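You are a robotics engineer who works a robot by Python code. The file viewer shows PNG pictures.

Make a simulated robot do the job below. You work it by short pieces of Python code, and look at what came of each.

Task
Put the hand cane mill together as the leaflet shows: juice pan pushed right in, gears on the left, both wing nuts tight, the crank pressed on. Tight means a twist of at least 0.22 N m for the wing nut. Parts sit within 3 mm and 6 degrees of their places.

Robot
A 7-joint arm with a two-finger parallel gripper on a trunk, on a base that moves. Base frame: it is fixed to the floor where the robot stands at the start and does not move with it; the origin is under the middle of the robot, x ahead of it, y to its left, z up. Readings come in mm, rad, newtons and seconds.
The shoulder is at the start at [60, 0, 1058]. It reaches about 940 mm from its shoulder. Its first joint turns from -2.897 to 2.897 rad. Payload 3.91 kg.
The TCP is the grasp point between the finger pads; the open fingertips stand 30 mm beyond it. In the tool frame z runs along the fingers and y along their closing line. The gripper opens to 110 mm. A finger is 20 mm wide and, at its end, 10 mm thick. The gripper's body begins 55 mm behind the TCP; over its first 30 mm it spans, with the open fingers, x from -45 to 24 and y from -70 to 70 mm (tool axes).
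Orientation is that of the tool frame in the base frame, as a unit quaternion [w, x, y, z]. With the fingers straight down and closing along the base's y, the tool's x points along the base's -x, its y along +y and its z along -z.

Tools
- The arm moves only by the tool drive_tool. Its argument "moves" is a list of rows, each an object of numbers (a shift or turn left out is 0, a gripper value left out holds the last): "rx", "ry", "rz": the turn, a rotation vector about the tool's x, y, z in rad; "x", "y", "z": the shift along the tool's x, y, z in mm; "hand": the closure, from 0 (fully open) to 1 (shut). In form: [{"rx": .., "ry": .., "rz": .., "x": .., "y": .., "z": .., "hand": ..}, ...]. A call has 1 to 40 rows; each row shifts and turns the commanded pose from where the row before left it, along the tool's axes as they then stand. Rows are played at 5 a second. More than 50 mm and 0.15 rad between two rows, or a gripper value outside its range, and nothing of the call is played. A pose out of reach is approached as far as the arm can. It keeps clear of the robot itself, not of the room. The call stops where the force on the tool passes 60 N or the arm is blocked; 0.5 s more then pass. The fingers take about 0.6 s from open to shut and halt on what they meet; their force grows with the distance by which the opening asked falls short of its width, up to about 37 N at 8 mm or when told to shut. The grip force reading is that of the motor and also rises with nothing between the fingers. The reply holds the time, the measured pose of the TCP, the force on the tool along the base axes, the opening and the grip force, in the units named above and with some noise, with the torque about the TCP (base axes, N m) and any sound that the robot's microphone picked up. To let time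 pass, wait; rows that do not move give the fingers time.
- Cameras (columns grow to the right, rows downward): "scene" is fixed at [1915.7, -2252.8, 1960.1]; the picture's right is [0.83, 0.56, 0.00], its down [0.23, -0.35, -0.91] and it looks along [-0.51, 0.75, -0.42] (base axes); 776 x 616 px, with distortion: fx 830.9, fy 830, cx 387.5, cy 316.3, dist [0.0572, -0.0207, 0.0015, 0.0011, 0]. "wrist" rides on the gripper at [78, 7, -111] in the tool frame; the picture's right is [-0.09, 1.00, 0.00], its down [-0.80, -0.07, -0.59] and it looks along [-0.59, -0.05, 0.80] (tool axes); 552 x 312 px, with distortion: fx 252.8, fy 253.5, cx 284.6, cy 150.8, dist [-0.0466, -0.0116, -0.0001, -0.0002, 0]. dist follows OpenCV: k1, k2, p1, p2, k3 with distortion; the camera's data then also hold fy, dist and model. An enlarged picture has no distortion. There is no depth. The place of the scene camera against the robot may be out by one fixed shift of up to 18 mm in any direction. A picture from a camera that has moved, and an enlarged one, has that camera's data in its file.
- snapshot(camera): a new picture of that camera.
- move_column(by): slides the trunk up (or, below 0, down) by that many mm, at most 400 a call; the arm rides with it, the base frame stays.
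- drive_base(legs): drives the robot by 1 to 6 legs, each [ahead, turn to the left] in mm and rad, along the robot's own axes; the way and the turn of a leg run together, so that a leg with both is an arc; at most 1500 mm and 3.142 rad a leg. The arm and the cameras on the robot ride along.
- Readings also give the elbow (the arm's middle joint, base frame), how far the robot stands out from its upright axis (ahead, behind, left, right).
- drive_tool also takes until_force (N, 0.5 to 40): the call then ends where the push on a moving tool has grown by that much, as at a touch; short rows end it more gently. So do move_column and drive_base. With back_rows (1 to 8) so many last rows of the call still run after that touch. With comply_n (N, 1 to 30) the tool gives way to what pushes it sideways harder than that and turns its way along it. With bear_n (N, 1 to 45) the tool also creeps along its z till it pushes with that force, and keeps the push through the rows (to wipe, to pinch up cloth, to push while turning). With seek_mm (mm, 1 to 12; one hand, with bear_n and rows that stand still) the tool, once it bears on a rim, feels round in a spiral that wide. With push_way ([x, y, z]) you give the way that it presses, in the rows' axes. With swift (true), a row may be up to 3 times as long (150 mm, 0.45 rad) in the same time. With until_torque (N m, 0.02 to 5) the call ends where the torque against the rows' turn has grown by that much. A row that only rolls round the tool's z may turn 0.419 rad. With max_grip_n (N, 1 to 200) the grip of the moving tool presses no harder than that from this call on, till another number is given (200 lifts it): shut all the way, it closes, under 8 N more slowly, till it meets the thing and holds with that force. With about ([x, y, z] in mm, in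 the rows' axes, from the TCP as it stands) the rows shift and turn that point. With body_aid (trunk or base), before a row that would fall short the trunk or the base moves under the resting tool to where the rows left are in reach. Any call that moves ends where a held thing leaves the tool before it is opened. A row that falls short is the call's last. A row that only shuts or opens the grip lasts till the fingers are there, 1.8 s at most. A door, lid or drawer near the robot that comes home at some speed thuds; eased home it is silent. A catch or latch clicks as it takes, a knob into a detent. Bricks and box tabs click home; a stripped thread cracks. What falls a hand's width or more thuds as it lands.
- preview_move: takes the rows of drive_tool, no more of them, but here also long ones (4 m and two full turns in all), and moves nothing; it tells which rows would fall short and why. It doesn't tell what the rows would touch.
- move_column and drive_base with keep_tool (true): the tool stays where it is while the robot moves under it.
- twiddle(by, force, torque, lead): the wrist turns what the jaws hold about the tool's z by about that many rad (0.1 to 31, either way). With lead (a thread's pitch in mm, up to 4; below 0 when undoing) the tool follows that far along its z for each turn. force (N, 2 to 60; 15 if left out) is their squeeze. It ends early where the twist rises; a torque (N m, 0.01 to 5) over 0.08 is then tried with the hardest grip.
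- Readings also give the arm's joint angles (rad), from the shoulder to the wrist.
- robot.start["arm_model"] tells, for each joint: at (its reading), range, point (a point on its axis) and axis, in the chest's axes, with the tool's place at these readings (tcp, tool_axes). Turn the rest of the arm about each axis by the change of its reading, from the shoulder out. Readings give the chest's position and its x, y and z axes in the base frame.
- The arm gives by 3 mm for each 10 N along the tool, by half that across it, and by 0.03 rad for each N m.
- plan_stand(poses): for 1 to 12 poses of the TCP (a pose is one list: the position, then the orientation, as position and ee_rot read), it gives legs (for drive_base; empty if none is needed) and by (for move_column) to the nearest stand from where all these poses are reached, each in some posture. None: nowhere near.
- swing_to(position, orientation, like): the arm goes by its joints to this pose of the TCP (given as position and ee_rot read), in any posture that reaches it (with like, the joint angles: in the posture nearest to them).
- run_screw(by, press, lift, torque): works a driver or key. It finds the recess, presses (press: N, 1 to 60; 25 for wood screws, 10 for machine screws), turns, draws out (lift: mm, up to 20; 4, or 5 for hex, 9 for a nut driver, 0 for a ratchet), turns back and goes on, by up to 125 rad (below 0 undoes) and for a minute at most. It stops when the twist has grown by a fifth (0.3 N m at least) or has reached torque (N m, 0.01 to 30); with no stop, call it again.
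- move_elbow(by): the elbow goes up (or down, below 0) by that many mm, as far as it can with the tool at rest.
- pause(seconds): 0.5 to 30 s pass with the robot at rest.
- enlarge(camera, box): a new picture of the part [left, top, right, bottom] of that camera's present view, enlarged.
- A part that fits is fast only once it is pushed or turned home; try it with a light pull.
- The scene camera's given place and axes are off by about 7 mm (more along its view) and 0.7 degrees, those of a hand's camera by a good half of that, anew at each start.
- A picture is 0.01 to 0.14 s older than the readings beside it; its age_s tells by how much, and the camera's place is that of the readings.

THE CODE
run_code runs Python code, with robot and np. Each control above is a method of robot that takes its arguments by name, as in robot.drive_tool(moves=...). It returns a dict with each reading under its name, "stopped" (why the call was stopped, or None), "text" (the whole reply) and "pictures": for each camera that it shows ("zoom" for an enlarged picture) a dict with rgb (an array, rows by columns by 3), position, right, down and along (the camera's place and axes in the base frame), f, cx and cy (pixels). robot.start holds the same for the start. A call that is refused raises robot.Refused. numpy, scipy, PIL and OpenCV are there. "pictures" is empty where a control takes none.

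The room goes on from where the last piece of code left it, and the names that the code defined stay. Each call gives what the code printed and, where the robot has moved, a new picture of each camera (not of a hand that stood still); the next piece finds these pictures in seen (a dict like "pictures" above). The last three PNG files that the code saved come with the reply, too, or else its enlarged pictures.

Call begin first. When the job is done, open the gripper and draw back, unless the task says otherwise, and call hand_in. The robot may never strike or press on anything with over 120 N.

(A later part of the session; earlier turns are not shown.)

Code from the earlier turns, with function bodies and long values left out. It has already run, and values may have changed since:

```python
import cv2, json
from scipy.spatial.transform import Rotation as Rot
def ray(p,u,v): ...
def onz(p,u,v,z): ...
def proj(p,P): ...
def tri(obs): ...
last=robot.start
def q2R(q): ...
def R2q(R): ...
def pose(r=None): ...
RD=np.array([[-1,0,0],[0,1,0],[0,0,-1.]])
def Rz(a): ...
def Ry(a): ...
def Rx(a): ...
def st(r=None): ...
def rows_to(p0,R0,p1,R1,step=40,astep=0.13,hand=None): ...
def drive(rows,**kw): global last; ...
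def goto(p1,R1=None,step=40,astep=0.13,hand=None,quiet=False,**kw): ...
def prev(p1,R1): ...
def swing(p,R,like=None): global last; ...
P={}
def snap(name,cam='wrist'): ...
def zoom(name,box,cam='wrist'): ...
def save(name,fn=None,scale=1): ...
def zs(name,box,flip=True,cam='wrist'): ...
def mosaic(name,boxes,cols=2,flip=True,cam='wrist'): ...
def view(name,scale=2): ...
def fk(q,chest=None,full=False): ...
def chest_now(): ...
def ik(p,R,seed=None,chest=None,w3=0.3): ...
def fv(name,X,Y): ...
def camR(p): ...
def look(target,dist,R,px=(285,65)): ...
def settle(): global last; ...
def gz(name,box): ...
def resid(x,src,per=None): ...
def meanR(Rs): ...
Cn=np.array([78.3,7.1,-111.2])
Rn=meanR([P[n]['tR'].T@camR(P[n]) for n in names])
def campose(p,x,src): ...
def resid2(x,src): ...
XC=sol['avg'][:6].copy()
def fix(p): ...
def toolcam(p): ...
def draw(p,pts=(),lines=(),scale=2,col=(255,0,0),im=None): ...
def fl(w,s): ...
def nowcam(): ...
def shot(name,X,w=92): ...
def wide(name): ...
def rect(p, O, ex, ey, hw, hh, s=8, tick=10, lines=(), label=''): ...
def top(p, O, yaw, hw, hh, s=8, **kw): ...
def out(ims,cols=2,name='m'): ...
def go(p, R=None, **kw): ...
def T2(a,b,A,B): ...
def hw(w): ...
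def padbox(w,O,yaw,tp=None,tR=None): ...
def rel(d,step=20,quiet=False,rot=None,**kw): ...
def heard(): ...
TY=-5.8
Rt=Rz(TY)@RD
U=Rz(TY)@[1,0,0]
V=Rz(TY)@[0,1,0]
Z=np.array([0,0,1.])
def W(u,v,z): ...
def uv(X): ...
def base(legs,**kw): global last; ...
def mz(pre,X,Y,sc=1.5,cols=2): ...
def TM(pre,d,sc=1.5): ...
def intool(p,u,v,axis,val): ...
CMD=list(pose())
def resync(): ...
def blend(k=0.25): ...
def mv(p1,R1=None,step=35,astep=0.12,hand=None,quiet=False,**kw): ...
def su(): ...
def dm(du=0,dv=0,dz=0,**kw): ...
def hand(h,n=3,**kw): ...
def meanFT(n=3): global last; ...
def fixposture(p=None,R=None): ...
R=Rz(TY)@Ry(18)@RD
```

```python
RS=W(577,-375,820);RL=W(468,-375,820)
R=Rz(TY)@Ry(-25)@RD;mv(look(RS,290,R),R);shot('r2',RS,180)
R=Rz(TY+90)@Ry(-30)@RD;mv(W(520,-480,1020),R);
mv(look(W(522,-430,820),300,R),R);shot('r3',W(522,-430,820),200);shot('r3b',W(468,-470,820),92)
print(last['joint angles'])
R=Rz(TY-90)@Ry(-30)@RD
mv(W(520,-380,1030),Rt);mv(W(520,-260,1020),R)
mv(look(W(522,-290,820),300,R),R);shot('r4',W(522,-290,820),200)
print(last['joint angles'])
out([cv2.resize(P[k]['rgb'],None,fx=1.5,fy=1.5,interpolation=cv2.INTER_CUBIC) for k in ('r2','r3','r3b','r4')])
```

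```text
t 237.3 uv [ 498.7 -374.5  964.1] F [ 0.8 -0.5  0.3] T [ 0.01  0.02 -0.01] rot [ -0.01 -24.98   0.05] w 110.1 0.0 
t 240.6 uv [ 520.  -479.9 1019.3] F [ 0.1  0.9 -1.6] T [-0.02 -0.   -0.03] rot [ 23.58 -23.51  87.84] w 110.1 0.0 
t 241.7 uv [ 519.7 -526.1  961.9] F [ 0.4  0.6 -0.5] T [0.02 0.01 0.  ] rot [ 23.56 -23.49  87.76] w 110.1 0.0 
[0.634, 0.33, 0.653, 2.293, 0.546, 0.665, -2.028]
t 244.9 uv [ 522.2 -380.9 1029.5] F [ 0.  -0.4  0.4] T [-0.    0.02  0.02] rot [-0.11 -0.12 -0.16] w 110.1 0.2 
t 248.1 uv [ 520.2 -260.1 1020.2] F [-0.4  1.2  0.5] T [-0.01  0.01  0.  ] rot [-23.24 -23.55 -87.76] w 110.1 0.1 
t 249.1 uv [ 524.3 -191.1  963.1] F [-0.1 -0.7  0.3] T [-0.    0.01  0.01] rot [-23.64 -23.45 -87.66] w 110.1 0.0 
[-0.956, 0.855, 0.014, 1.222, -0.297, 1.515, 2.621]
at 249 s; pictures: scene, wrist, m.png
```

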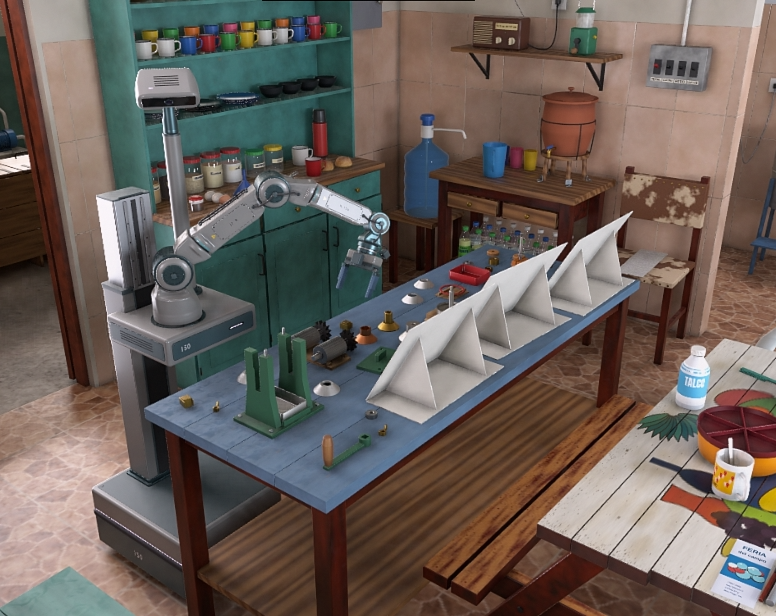

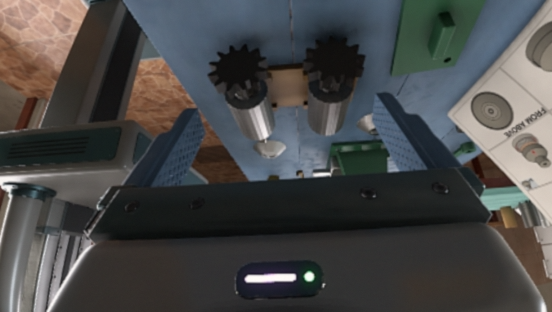

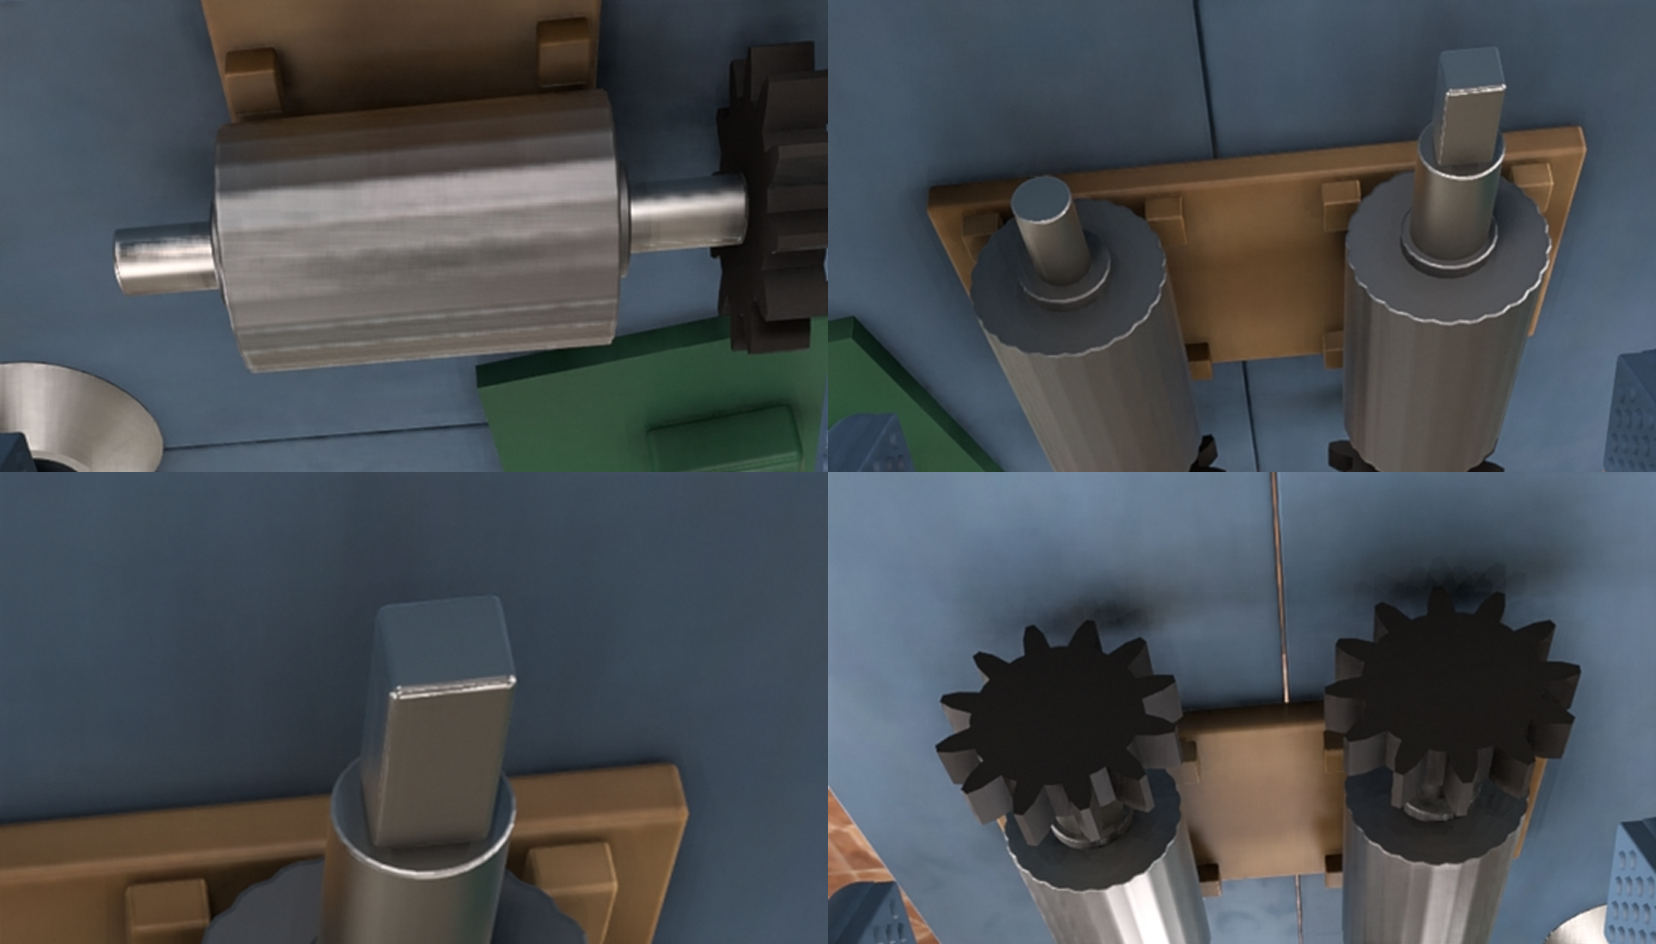

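```python
def gam(im,g=0.55): return (255*(im/255.)**g).astype(np.uint8)
out([rect(P['r3'],W(577,-449.5,820),U,Z,40,40,7),rect(P['r3b'],W(468,-477,820),U,Z,20,20,14,tick=5),rect(P['r2'],W(577,-375,820),-V,Z,100,40,3.5),
     gam(rect(P['r4'],W(577,-284,820),U,Z,40,40,7)),gam(rect(P['r4'],W(468,-284,820),U,Z,40,40,7))],3)
```

```text
at 249 s; pictures: none, as the robot has not moved
```

View /workdir/runs/start0/m.png

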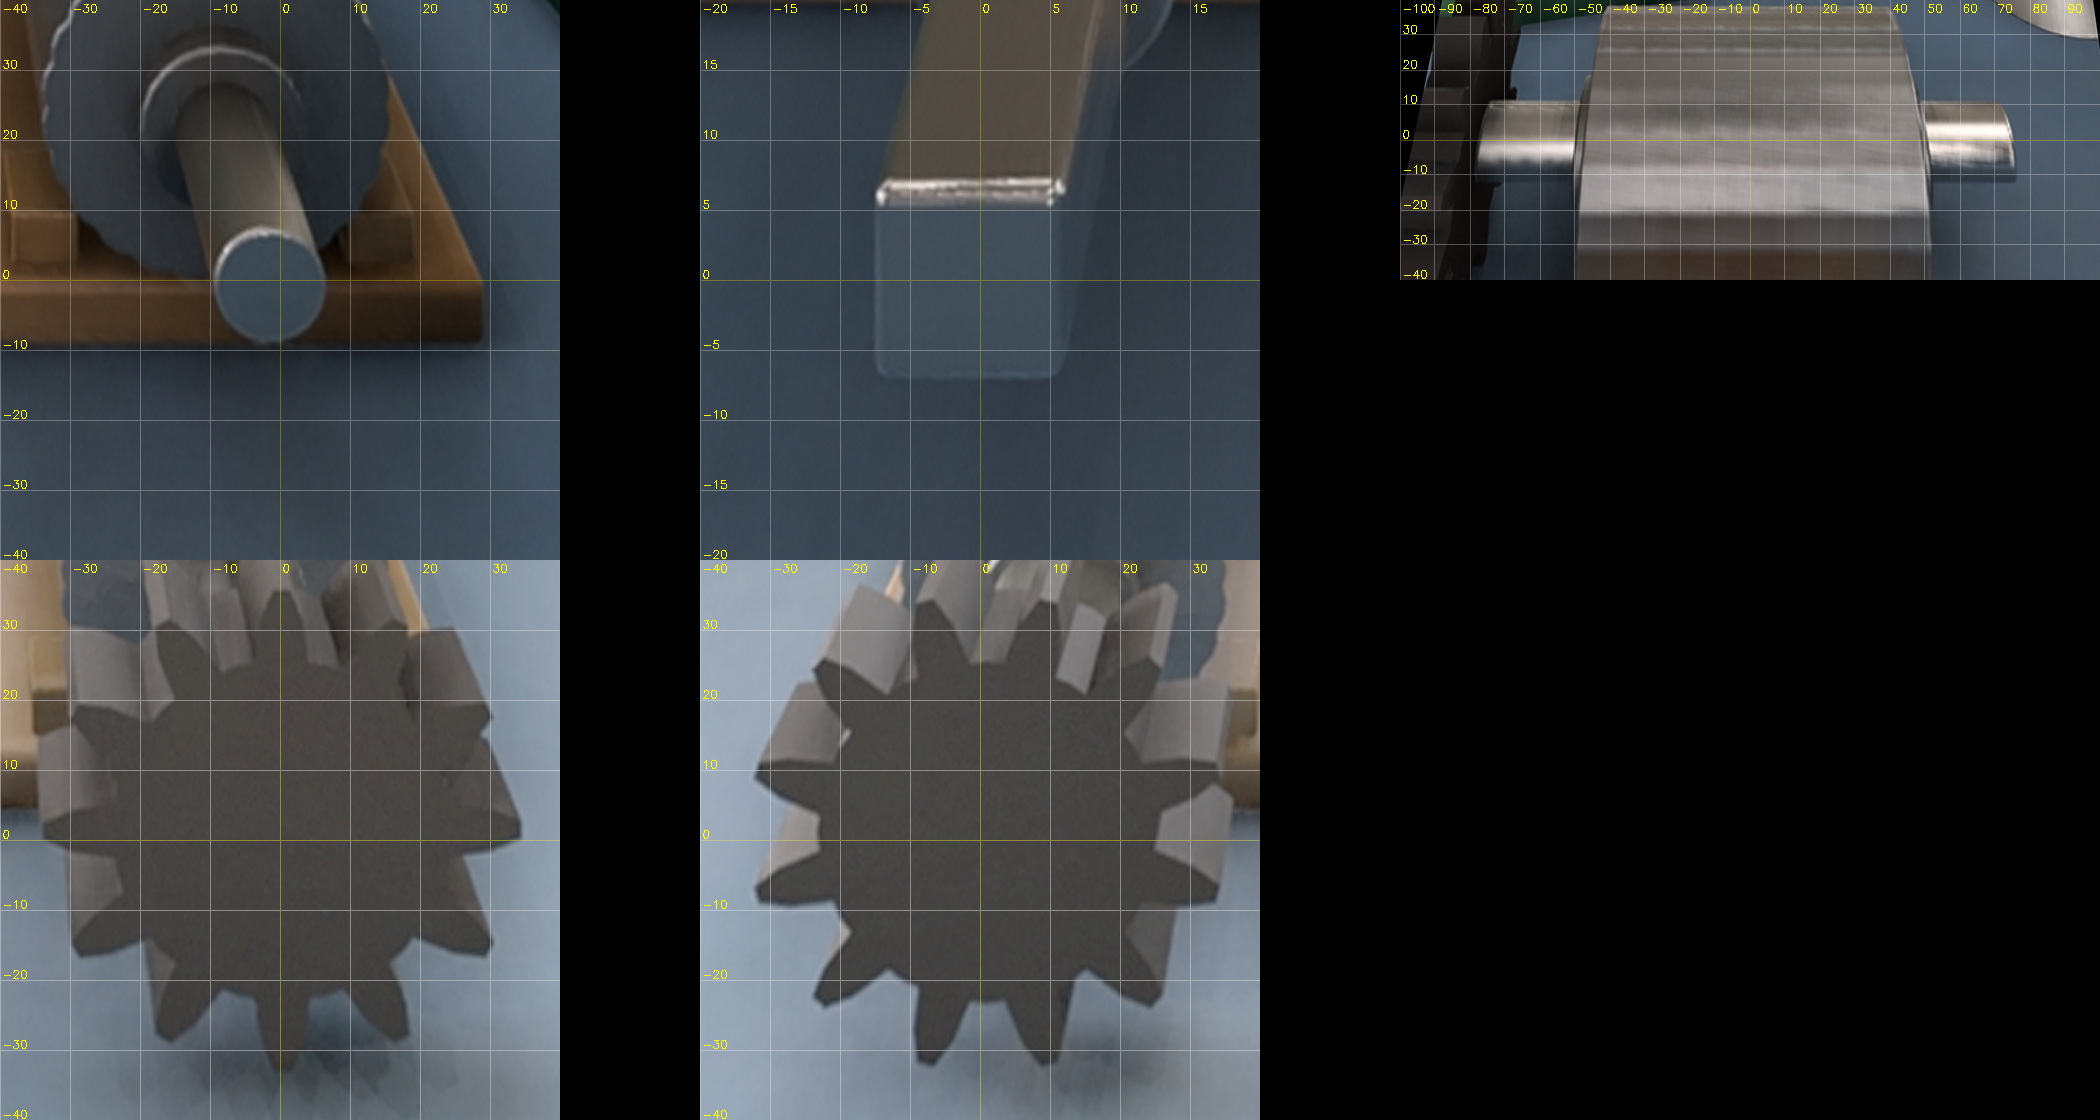

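```python
Rr=Rz(TY-90)@RD
mv(W(576.7,-366.5,1000),Rr,hand=hw(76))
mv(W(576.7,-366.5,900),Rr)
print(last['joint angles'])
shot('a0',W(576.7,-350,820),200)
O=W(576.7,-375.3,820)
out([top(P['a0'],O,TY,100,60,6,lines=padbox(last['grip_width'],O,TY))])
```

```text
t 250.9 uv [ 577.1 -364.3 1000.1] F [-0.3  0.5 -0.3] T [ 0.02 -0.02  0.  ] rot [  0.12   0.13 -89.79] w 75.8 0.1 
t 251.9 uv [ 577.9 -366.8  901.3] F [-1.3  0.1 -0.9] T [-0.02 -0.03  0.01] rot [ -0.13  -0.01 -89.79] w 75.8 0.0 
[-0.454, 0.569, 0.098, 1.908, -0.084, 0.67, 2.168]
at 252 s; pictures: scene, wrist, m.png
```

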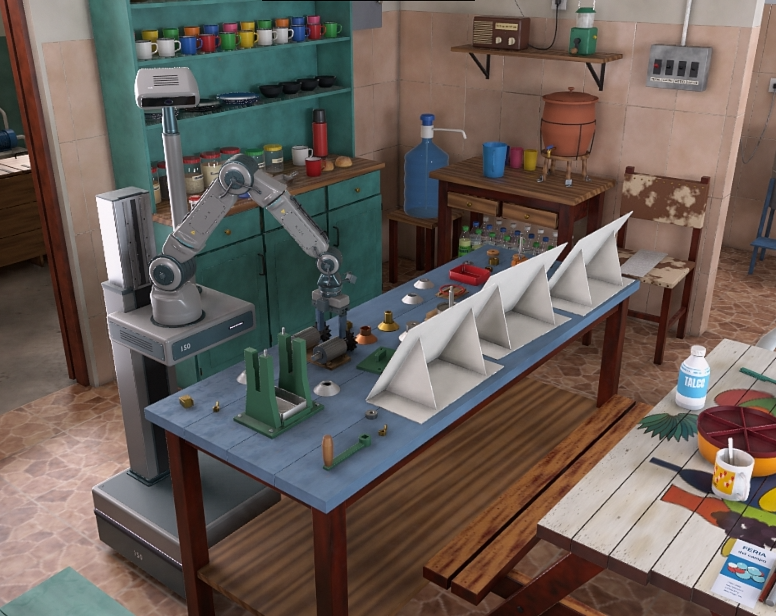

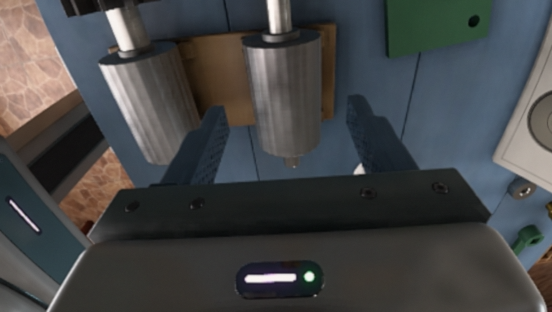

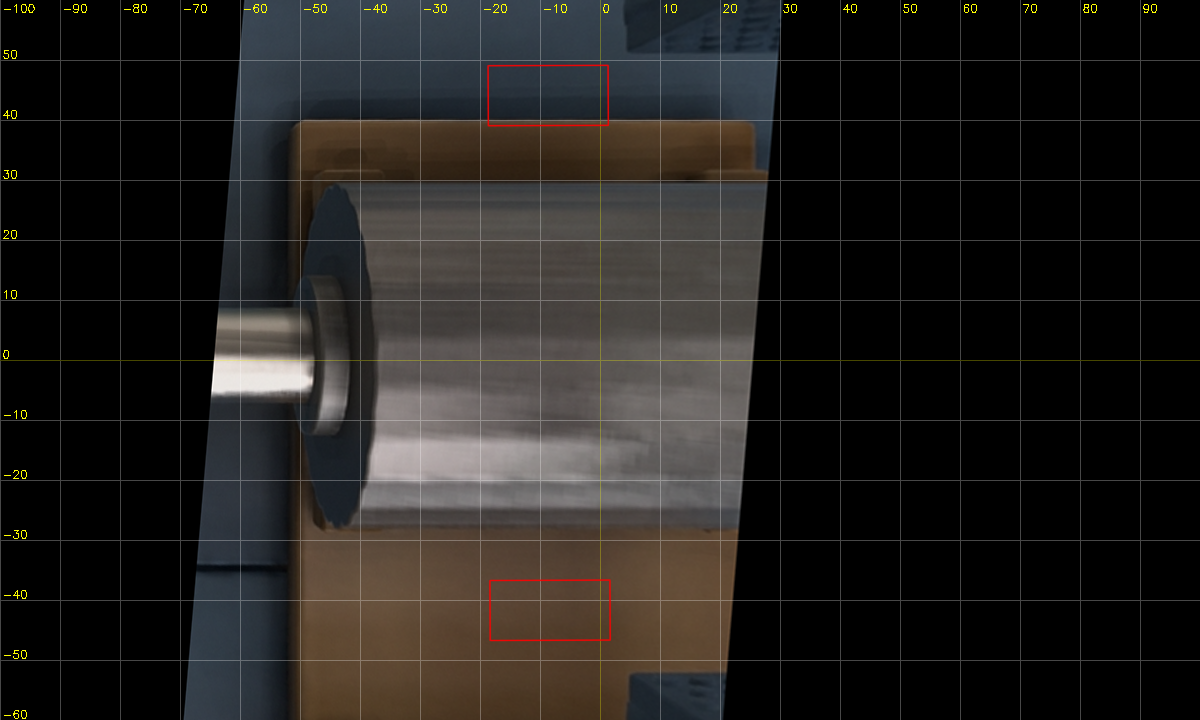

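```python
r=mv(W(577.2,-366.5,836),Rr,step=10,until_force=6)
if not r['stopped']:
    hand(1,4);meanFT(1)
    shot('g1',W(577,-335,835),200)
    G1=pose()
    dm(0,0,25,step=5);meanFT(2)
    shot('g2',W(577,-335,860),200)
    out([P['g1']['rgb'],P['g2']['rgb']],name='ma')
    zs('s1',[280,290,400,390],False,'scene')
```

```text
t 254.8 uv [ 575.2 -367.8  836.6] F [ 0.3  0.3 -0.9] T [-0.01 -0.01  0.03] rot [ -0.01   0.13 -89.79] w 75.8 0.1 
t 255.9 uv [ 576.1 -368.5  837.6] F [ 1.4  0.9 -0.2] T [ 0.3  -0.05  0.02] rot [  0.13  -0.12 -89.79] w 57.6 37.3 
mean F [2.14 1.22 0.76] T [-0.148 -0.025 -0.08 ] at [ 575.9 -368.5  837.6]
t 257.8 uv [ 576.4 -368.1  861.7] F [ -0.1  -0.6 -12.7] T [-0.01 -0.01  0.  ] rot [ -0.12  -0.13 -89.79] w 57.6 36.5 
mean F [  0.38   0.11 -12.27] T [-0.018 -0.017  0.015] at [ 576.3 -368.   861.2]
s1 (616, 776, 3)
at 259 s; pictures: scene, wrist, ma.png, s1.png
```

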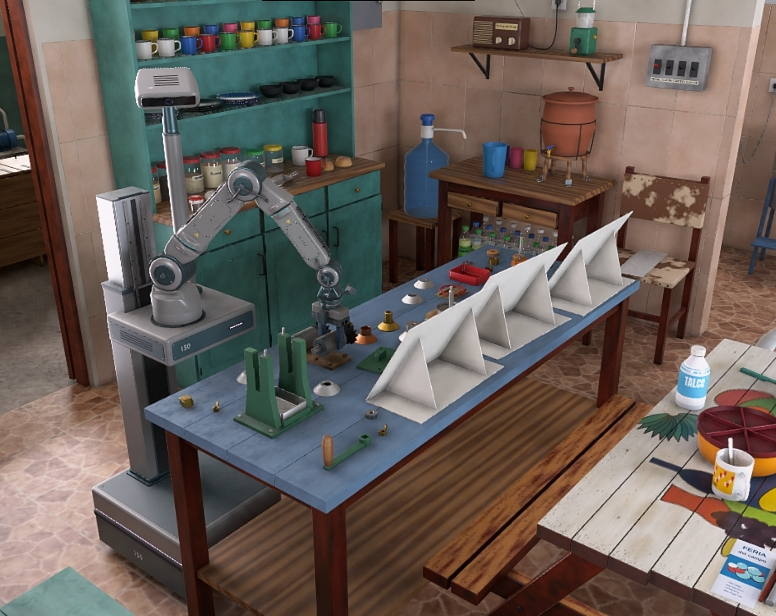

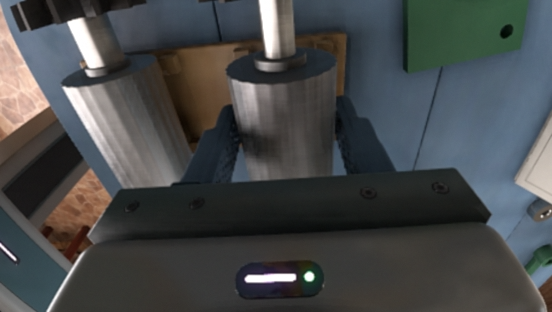

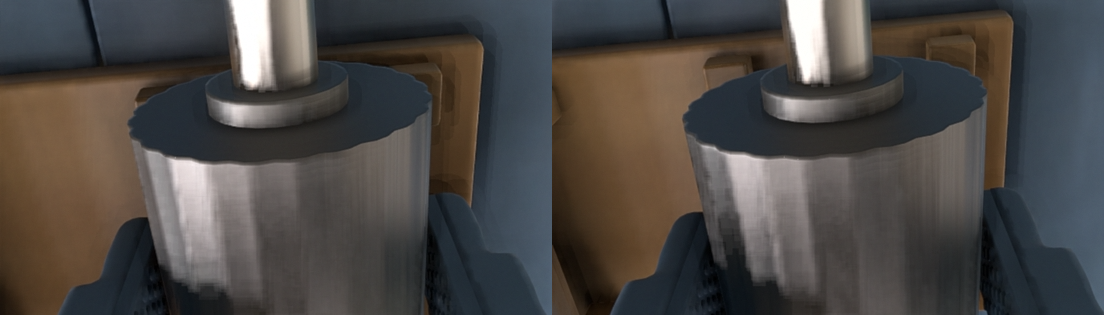

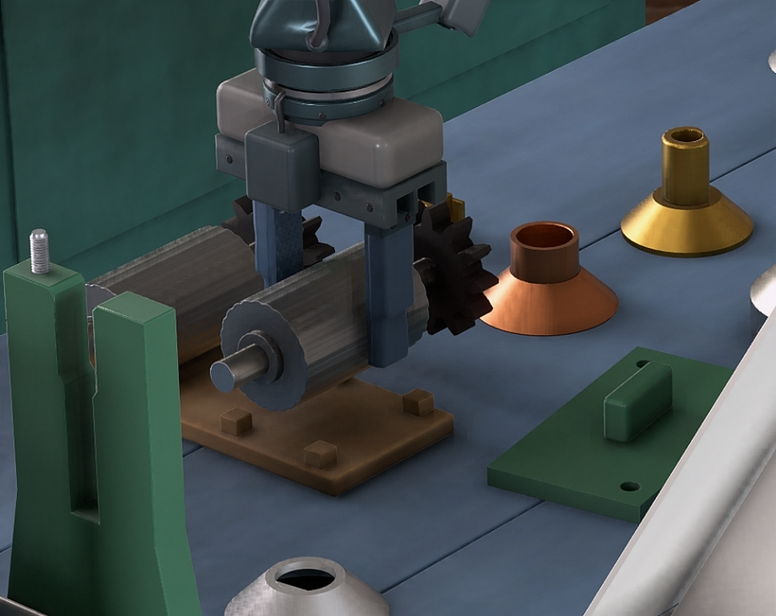

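```python
def circ(c,r,a,b,n=48):
    t=np.linspace(0,2*np.pi,n+1);return np.array(c)+r*(np.outer(np.cos(t),a)+np.outer(np.sin(t),b))
ex,ey,ez=np.eye(3)
def rollerlines(xc,y0,z0,rs):
    return [circ([xc,y0,z0],13,ey,ez),circ([xc-4,y0,z0],13,ey,ez),circ([xc-4,y0,z0],28.8,ey,ez),circ([xc,y0,z0],rs,ey,ez),[[xc,y0+rs,z0],[xc+27,y0+rs,z0]],[[xc,y0-rs,z0],[xc+27,y0-rs,z0]]]
mv(W(577,-368,1080),Rr,step=25)
mv(W(682,-686.5,1080),Rr,step=25)
print(last['joint angles'])
shot('g3',pose()[0]+W(0,42,-18),120)
out([draw(toolcam(P['g1']),lines=rollerlines(42,0,17.5,7.5)),draw(toolcam(P['g3']),lines=rollerlines(42,0,19,7.5))],1,name='mb')
```

```text
t 261.1 uv [ 576.8 -367.8 1084.8] F [ -0.1   0.6 -11.6] T [-0.04  0.02  0.01] rot [ -0.12  -0.13 -89.79] w 57.6 37.2 
t 264.8 uv [ 682.  -684.8 1081.3] F [ -0.2   0.1 -11.6] T [-0.03 -0.05 -0.03] rot [ -0.13  -0.01 -90.11] w 57.6 37.5 
[0.075, 0.417, -0.093, 1.562, 0.038, 1.164, 1.4]
at 265 s; pictures: scene, wrist, mb.png
```

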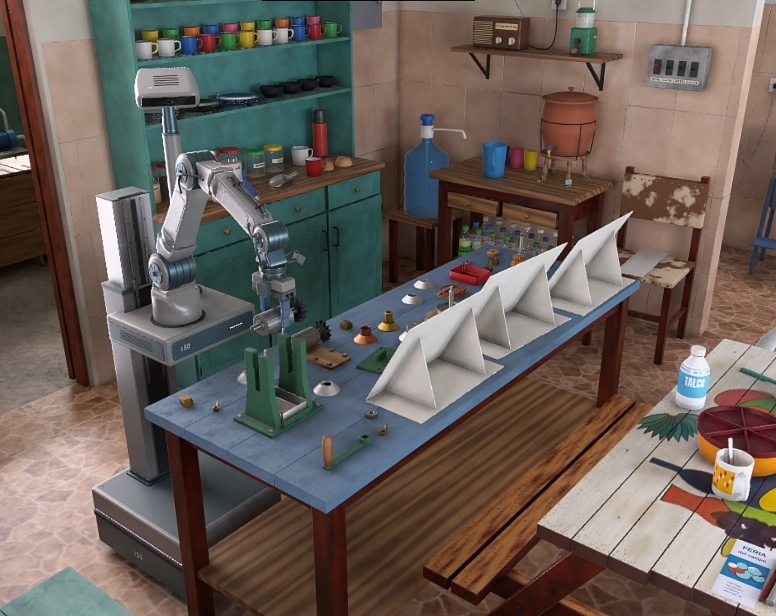

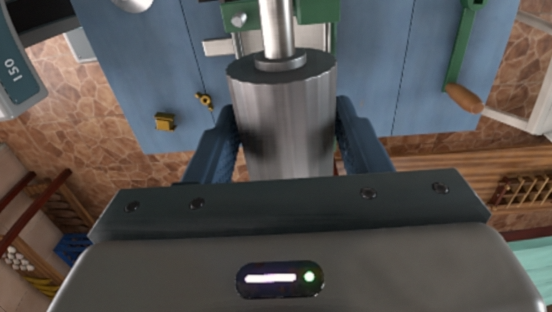

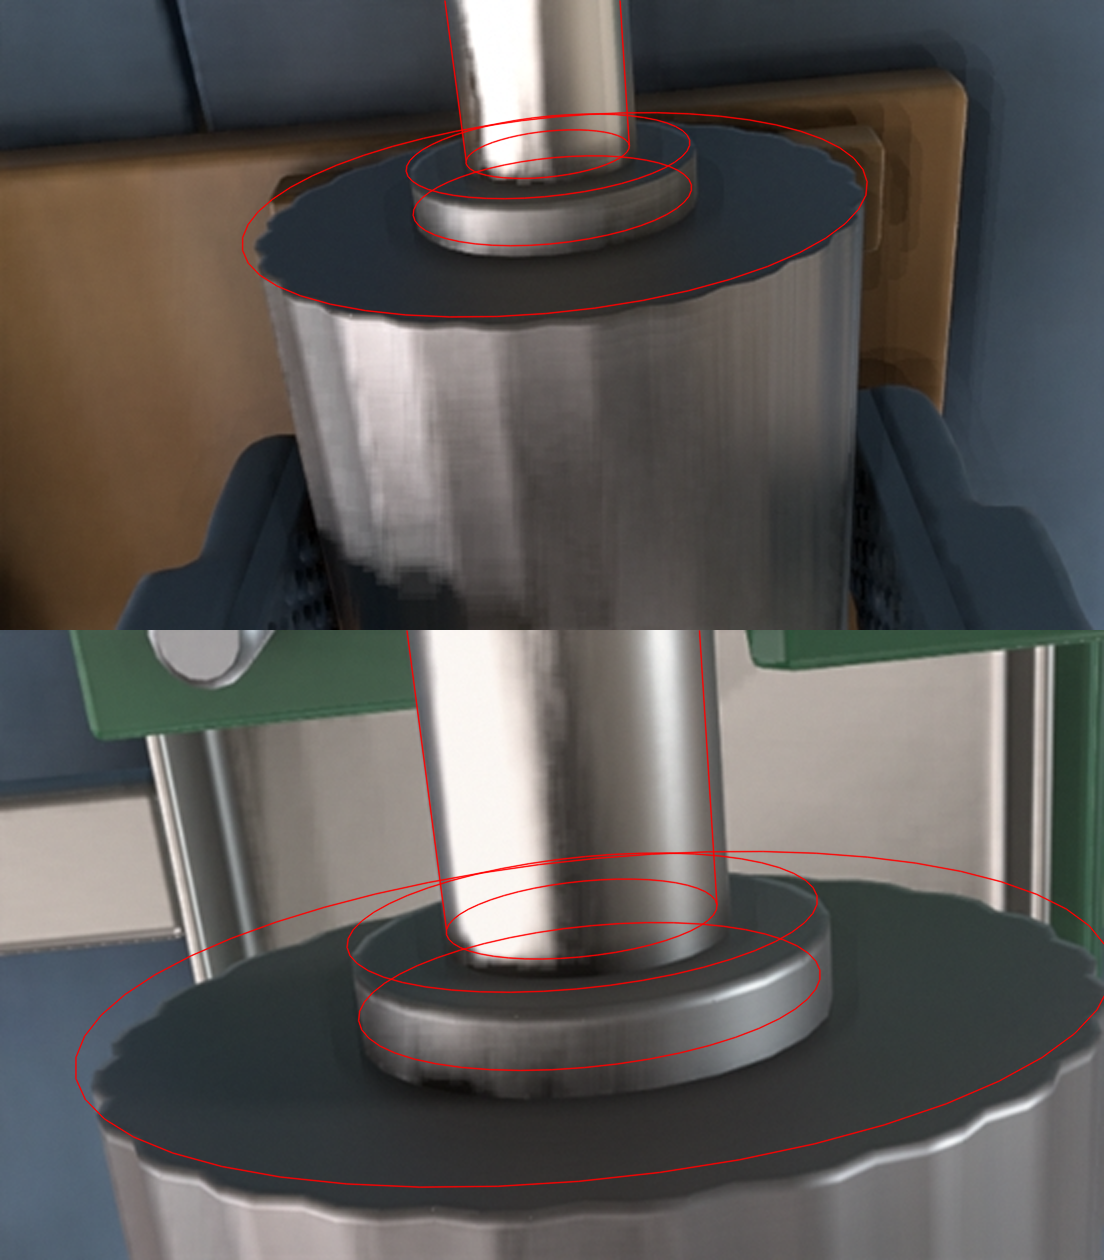

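```python
r=mv(W(682,-686,1029),Rr,step=10,until_force=6)
shot('g4',W(682,-643,995),140)
p=P['g4'];tp,tR=pose()
def rollplan(O,xc,y0,rs,tp,tR):
    L=[]
    for pts in ([[xc,y0-13,19],[xc,y0+13,19]],[[xc,y0-rs,19],[xc+27,y0-rs,19]],[[xc,y0+rs,19],[xc+27,y0+rs,19]]):
        X=np.array([tp+tR@q for q in pts])-O;L.append(np.c_[-X@V,X@U])
    return L
def avgpose(p):
    Rc=Rn@Rot.from_rotvec(XC[3:]/1000).as_matrix();tR=camR(p)@Rc.T;return p['position']-tR@(Cn+Rn@XC[:3]),tR
O=W(682,-644,992);print(uv(avgpose(p)[0]))
out([top(p,O,TY,30,45,10,tick=5,lines=rollplan(O,41,0.5,7.8,*avgpose(p))),cv2.resize(p['rgb'],None,fx=1.5,fy=1.5)],name='mc')
zs('s1',[220,290,340,390],False,'scene')
```

```text
t 267.3 uv [ 679.6 -686.6 1029.3] F [  0.3  -0.3 -11.9] T [ 0.   -0.03 -0.02] rot [ -0.13  -0.01 -90.2 ] w 57.6 37.1 
[ 680.357 -686.558 1028.704]
s1 (616, 776, 3)
at 267 s; pictures: scene, wrist, mc.png, s1.png
```

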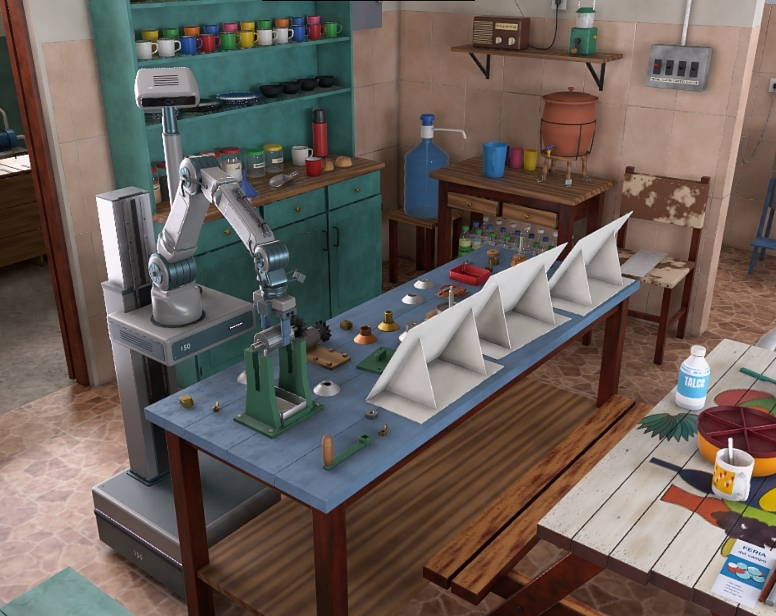

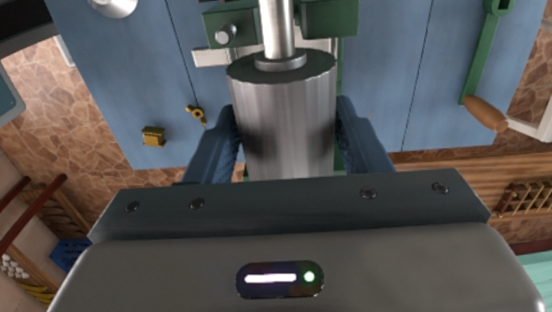

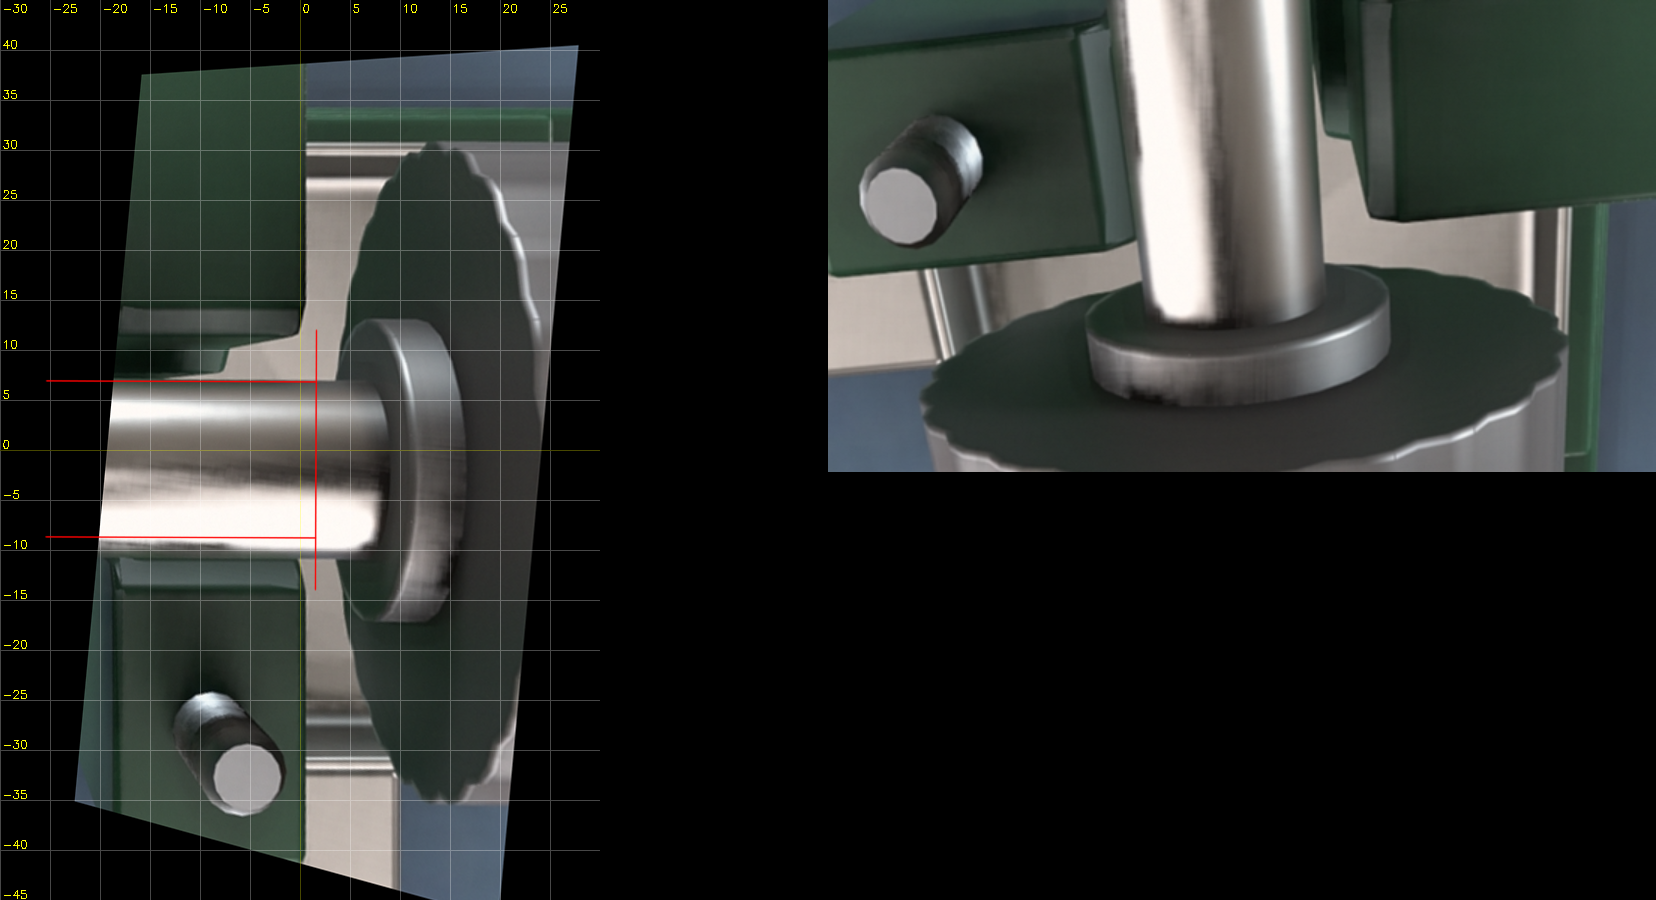

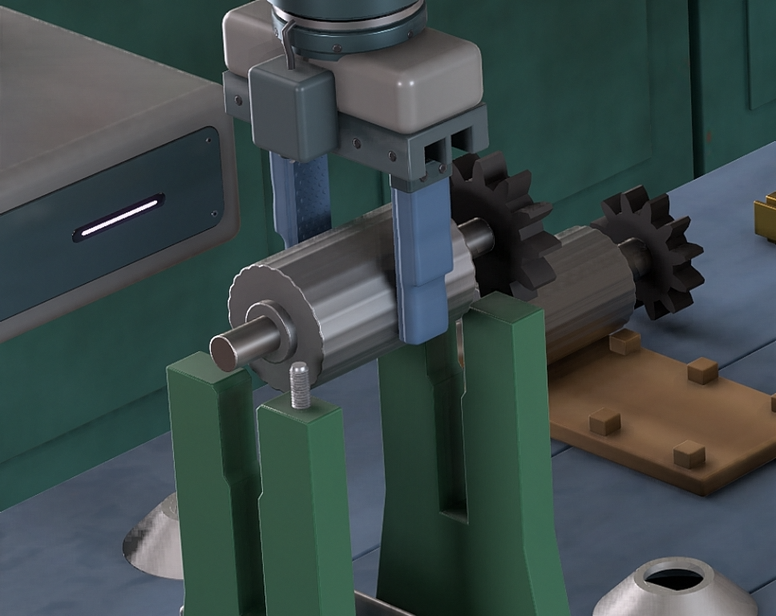

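```python
r=mv(W(682.2,-686,1000),Rr,step=3,until_force=6)
if not r['stopped']:
    r=mv(W(682,-686,960),Rr,step=3,until_force=6)
meanFT(1)
shot('g4',W(682,-635,985),180);out([cv2.resize(P['g4']['rgb'],None,fx=1.5,fy=1.5)],name='md')
zs('s1',[220,310,340,410],False,'scene')
```

```text
t 269.6 uv [ 680.6 -688.3  999.1] F [  0.1   0.8 -12.7] T [ 0.01  0.   -0.01] rot [ -0.13  -0.01 -90.11] w 57.6 37.1 
t 273.0 uv [ 680.8 -686.1  967.1] F [  1.4   0.6 -11.1] T [-0.02 -0.02  0.11] rot [ -0.25  -0.14 -90.11] w 57.6 37.5 stopped in row 14: the force on the tool changed by as much as was ask
mean F [  2.12  -0.29 -10.63] T [-0.023 -0.073  0.06 ] at [ 680.7 -686.1  967.1]
s1 (616, 776, 3)
at 273 s; pictures: scene, wrist, md.png, s1.png
```

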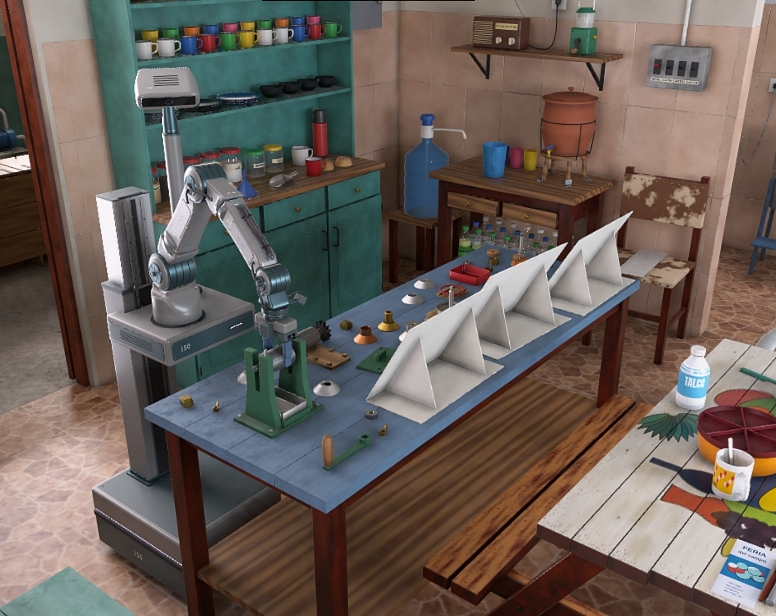

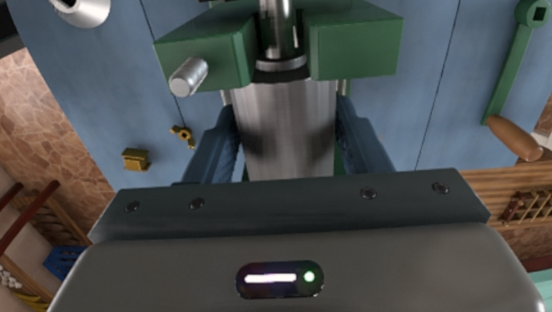

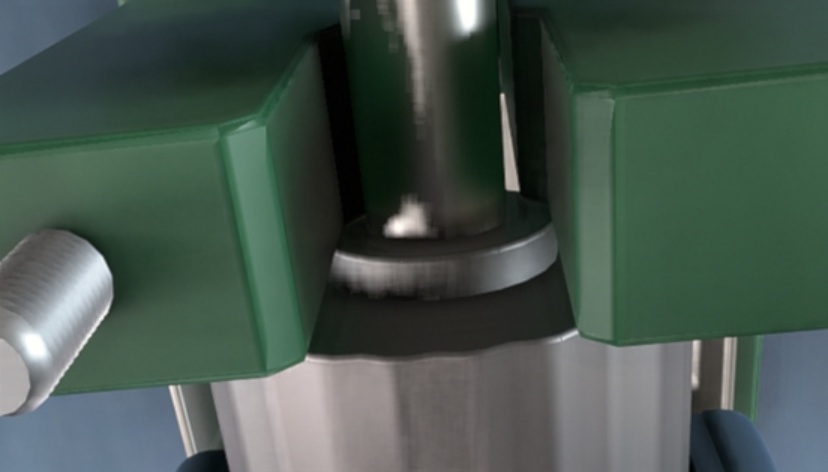

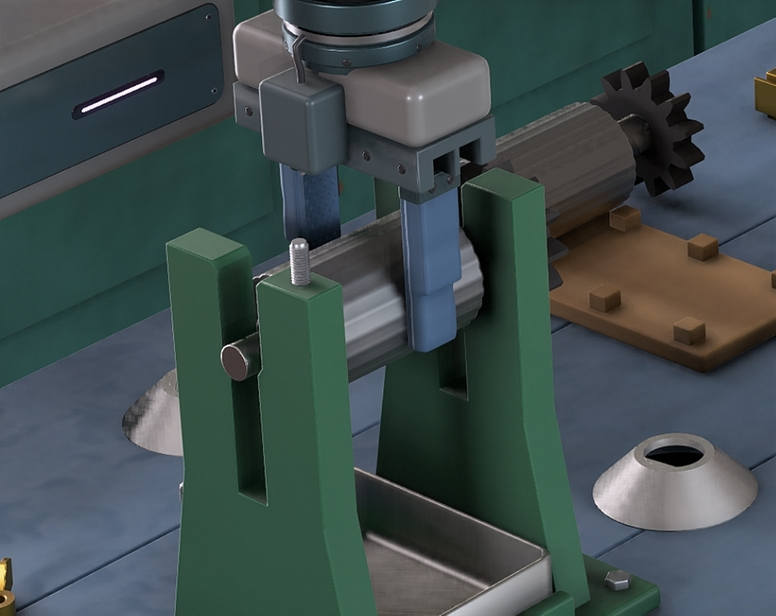

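```python
dm(1.5,0,0)
r=dm(0,0,-35,step=3,until_force=7);meanFT(1)
shot('g4',W(682,-635,960),180);out([cv2.resize(P['g4']['rgb'],None,fx=1.5,fy=1.5)],name='md')
zs('s1',[220,310,340,410],False,'scene')
```

```text
t 273.9 uv [ 681.3 -686.3  966.7] F [  0.2   0.9 -11.8] T [-0.02 -0.   -0.03] rot [ -0.13  -0.01 -90.11] w 57.6 37.0 
t 276.7 uv [ 681.9 -688.3  930.3] F [ -1.2  -1.  -12. ] T [-0.    0.01  0.1 ] rot [ -0.13  -0.01 -89.95] w 57.6 37.4 
mean F [ -2.73   0.05 -11.35] T [0.035 0.054 0.14 ] at [ 681.9 -688.3  930.1]
s1 (616, 776, 3)
at 277 s; pictures: scene, wrist, md.png, s1.png
```

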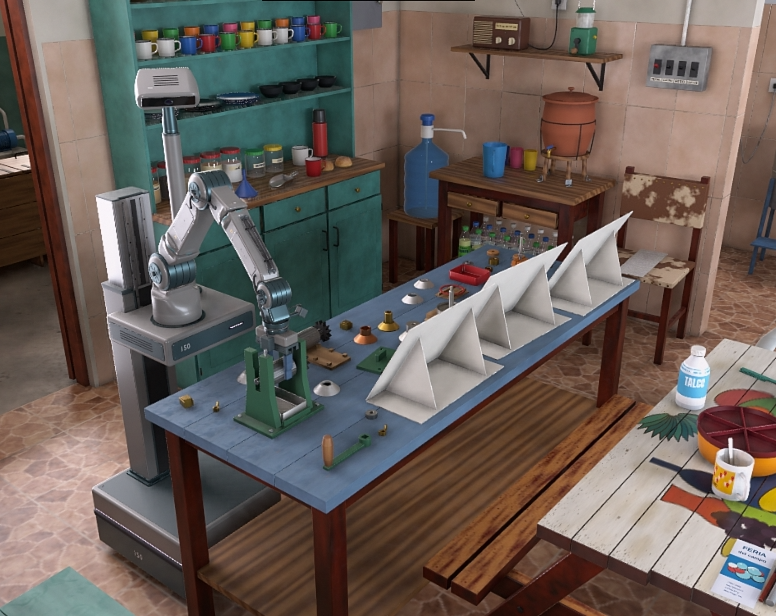

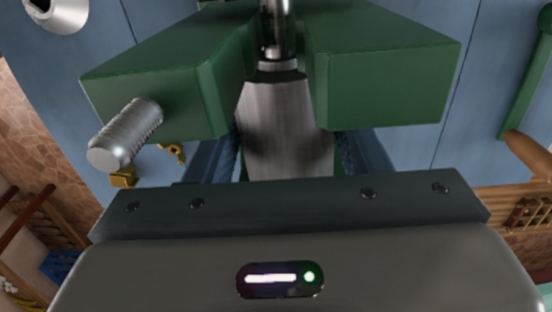

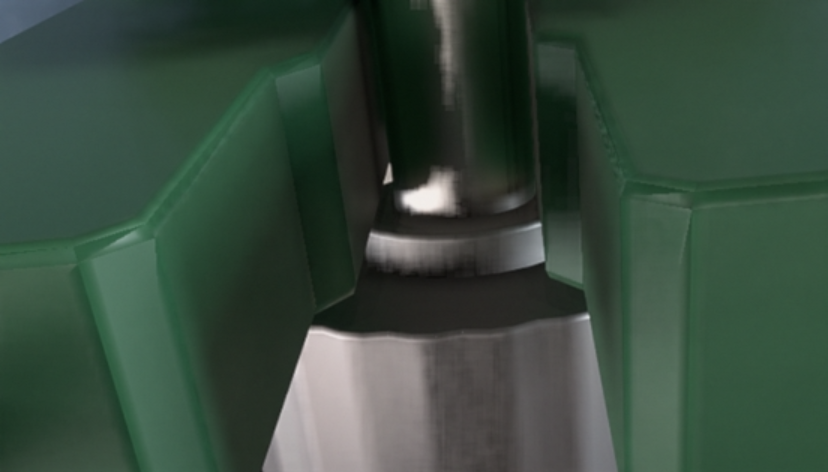

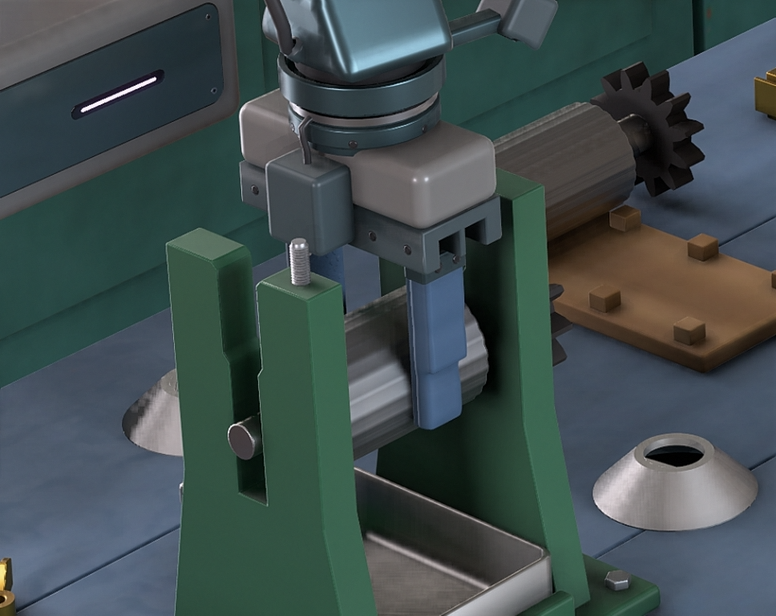

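```python
dm(-0.7,0.5,0)
r=dm(0,0,-26,step=2,until_force=10);meanFT(1)
zs('s1',[220,310,340,410],False,'scene')
```

```text
t 277.7 uv [ 682.  -687.7  930.1] F [ -2.1  -0.7 -11.6] T [0.01 0.03 0.09] rot [ -0.13  -0.01 -90.2 ] w 57.6 36.6 
t 280.5 uv [ 681.2 -687.4  910.7] F [ 2.7 -0.8 -3.3] T [ 0.22 -0.08  0.06] rot [  0.25   0.01 -90.04] w 57.6 37.8 
mean F [ 2.21 -1.14 -3.9 ] T [ 0.175 -0.043  0.07 ] at [ 681.2 -687.4  910.7]
s1 (616, 776, 3)
at 281 s; pictures: scene, wrist, s1.png
```

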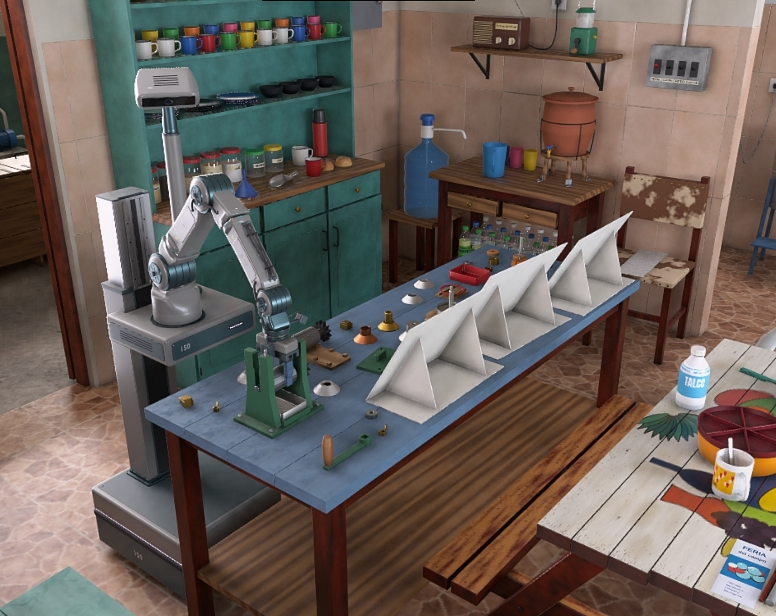

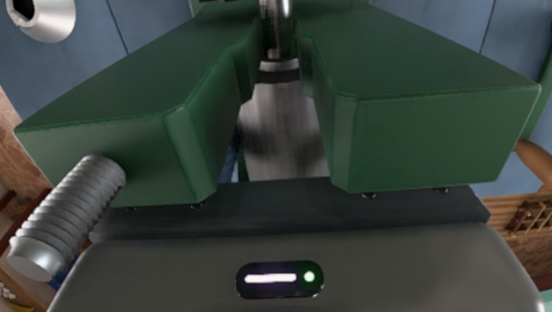

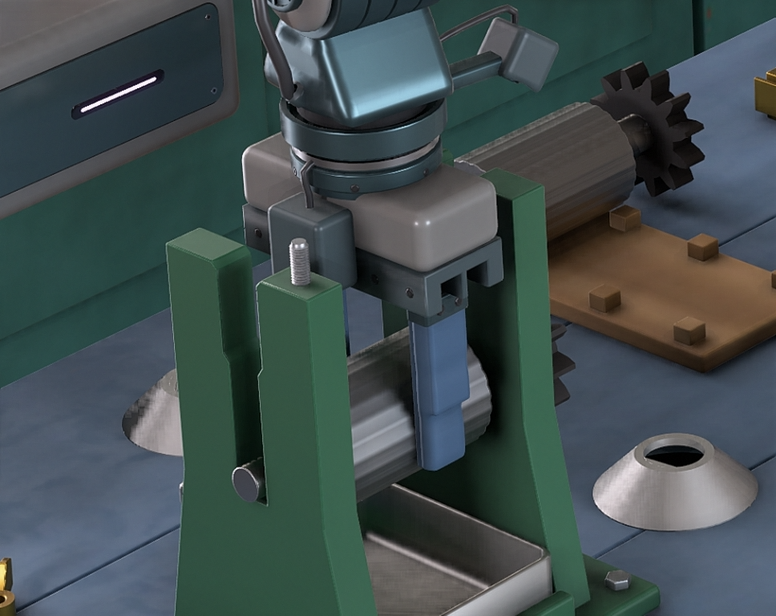

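```python
dm(-0.3,0,-1);meanFT(1)
hand(hw(76),4)
resync()
mv(W(681.5,-687,1080),Rr,step=15,until_force=10)
shot('a1',W(682,-640,893),160)
mv(W(468,-367.5,1060),Rr)
mv(W(468,-367.5,900),Rr)
print(last['joint angles'])
shot('a0',W(468,-350,820),200)
O=W(468,-375.3,820)
out([top(P['a0'],O,TY,70,60,6,lines=padbox(last['grip_width'],O,TY)),P['a1']['rgb']],name='me')
```

```text
t 281.4 uv [ 681.2 -687.4  910.7] F [ 2.3 -1.5 -1.1] T [ 0.17 -0.03  0.08] rot [  0.39  -0.11 -90.04] w 57.6 37.3 
mean F [ 2.44 -1.45 -1.11] T [ 0.196 -0.05   0.07 ] at [ 681.2 -687.4  910.7]
t 283.9 uv [ 681.4 -687.4  910.5] F [-0.7  0.6 -0.6] T [-0.02  0.06  0.01] rot [  0.25   0.01 -90.04] w 75.8 0.1 
   OFF by [ 1.448  2.713 -6.2  ]
t 291.1 uv [ 682.9 -684.3 1073.8] F [ 0.7  0.4 -0.6] T [-0.03 -0.04  0.  ] rot [ -0.26   0.11 -90.11] w 75.8 0.0 
t 293.8 uv [ 464.1 -371.2 1060.3] F [ 0.2 -0.6 -0.2] T [ 0.02 -0.03  0.03] rot [ -0.25  -0.01 -90.11] w 75.8 0.1 
t 295.3 uv [ 467.2 -367.9  900.2] F [-0.2  0.2  0.1] T [-0.04 -0.    0.  ] rot [ -0.    -0.   -90.11] w 75.8 0.0 
[-0.515, 0.414, 0.176, 2.22, -0.14, 0.517, 2.368]
at 295 s; pictures: scene, wrist, me.png
```

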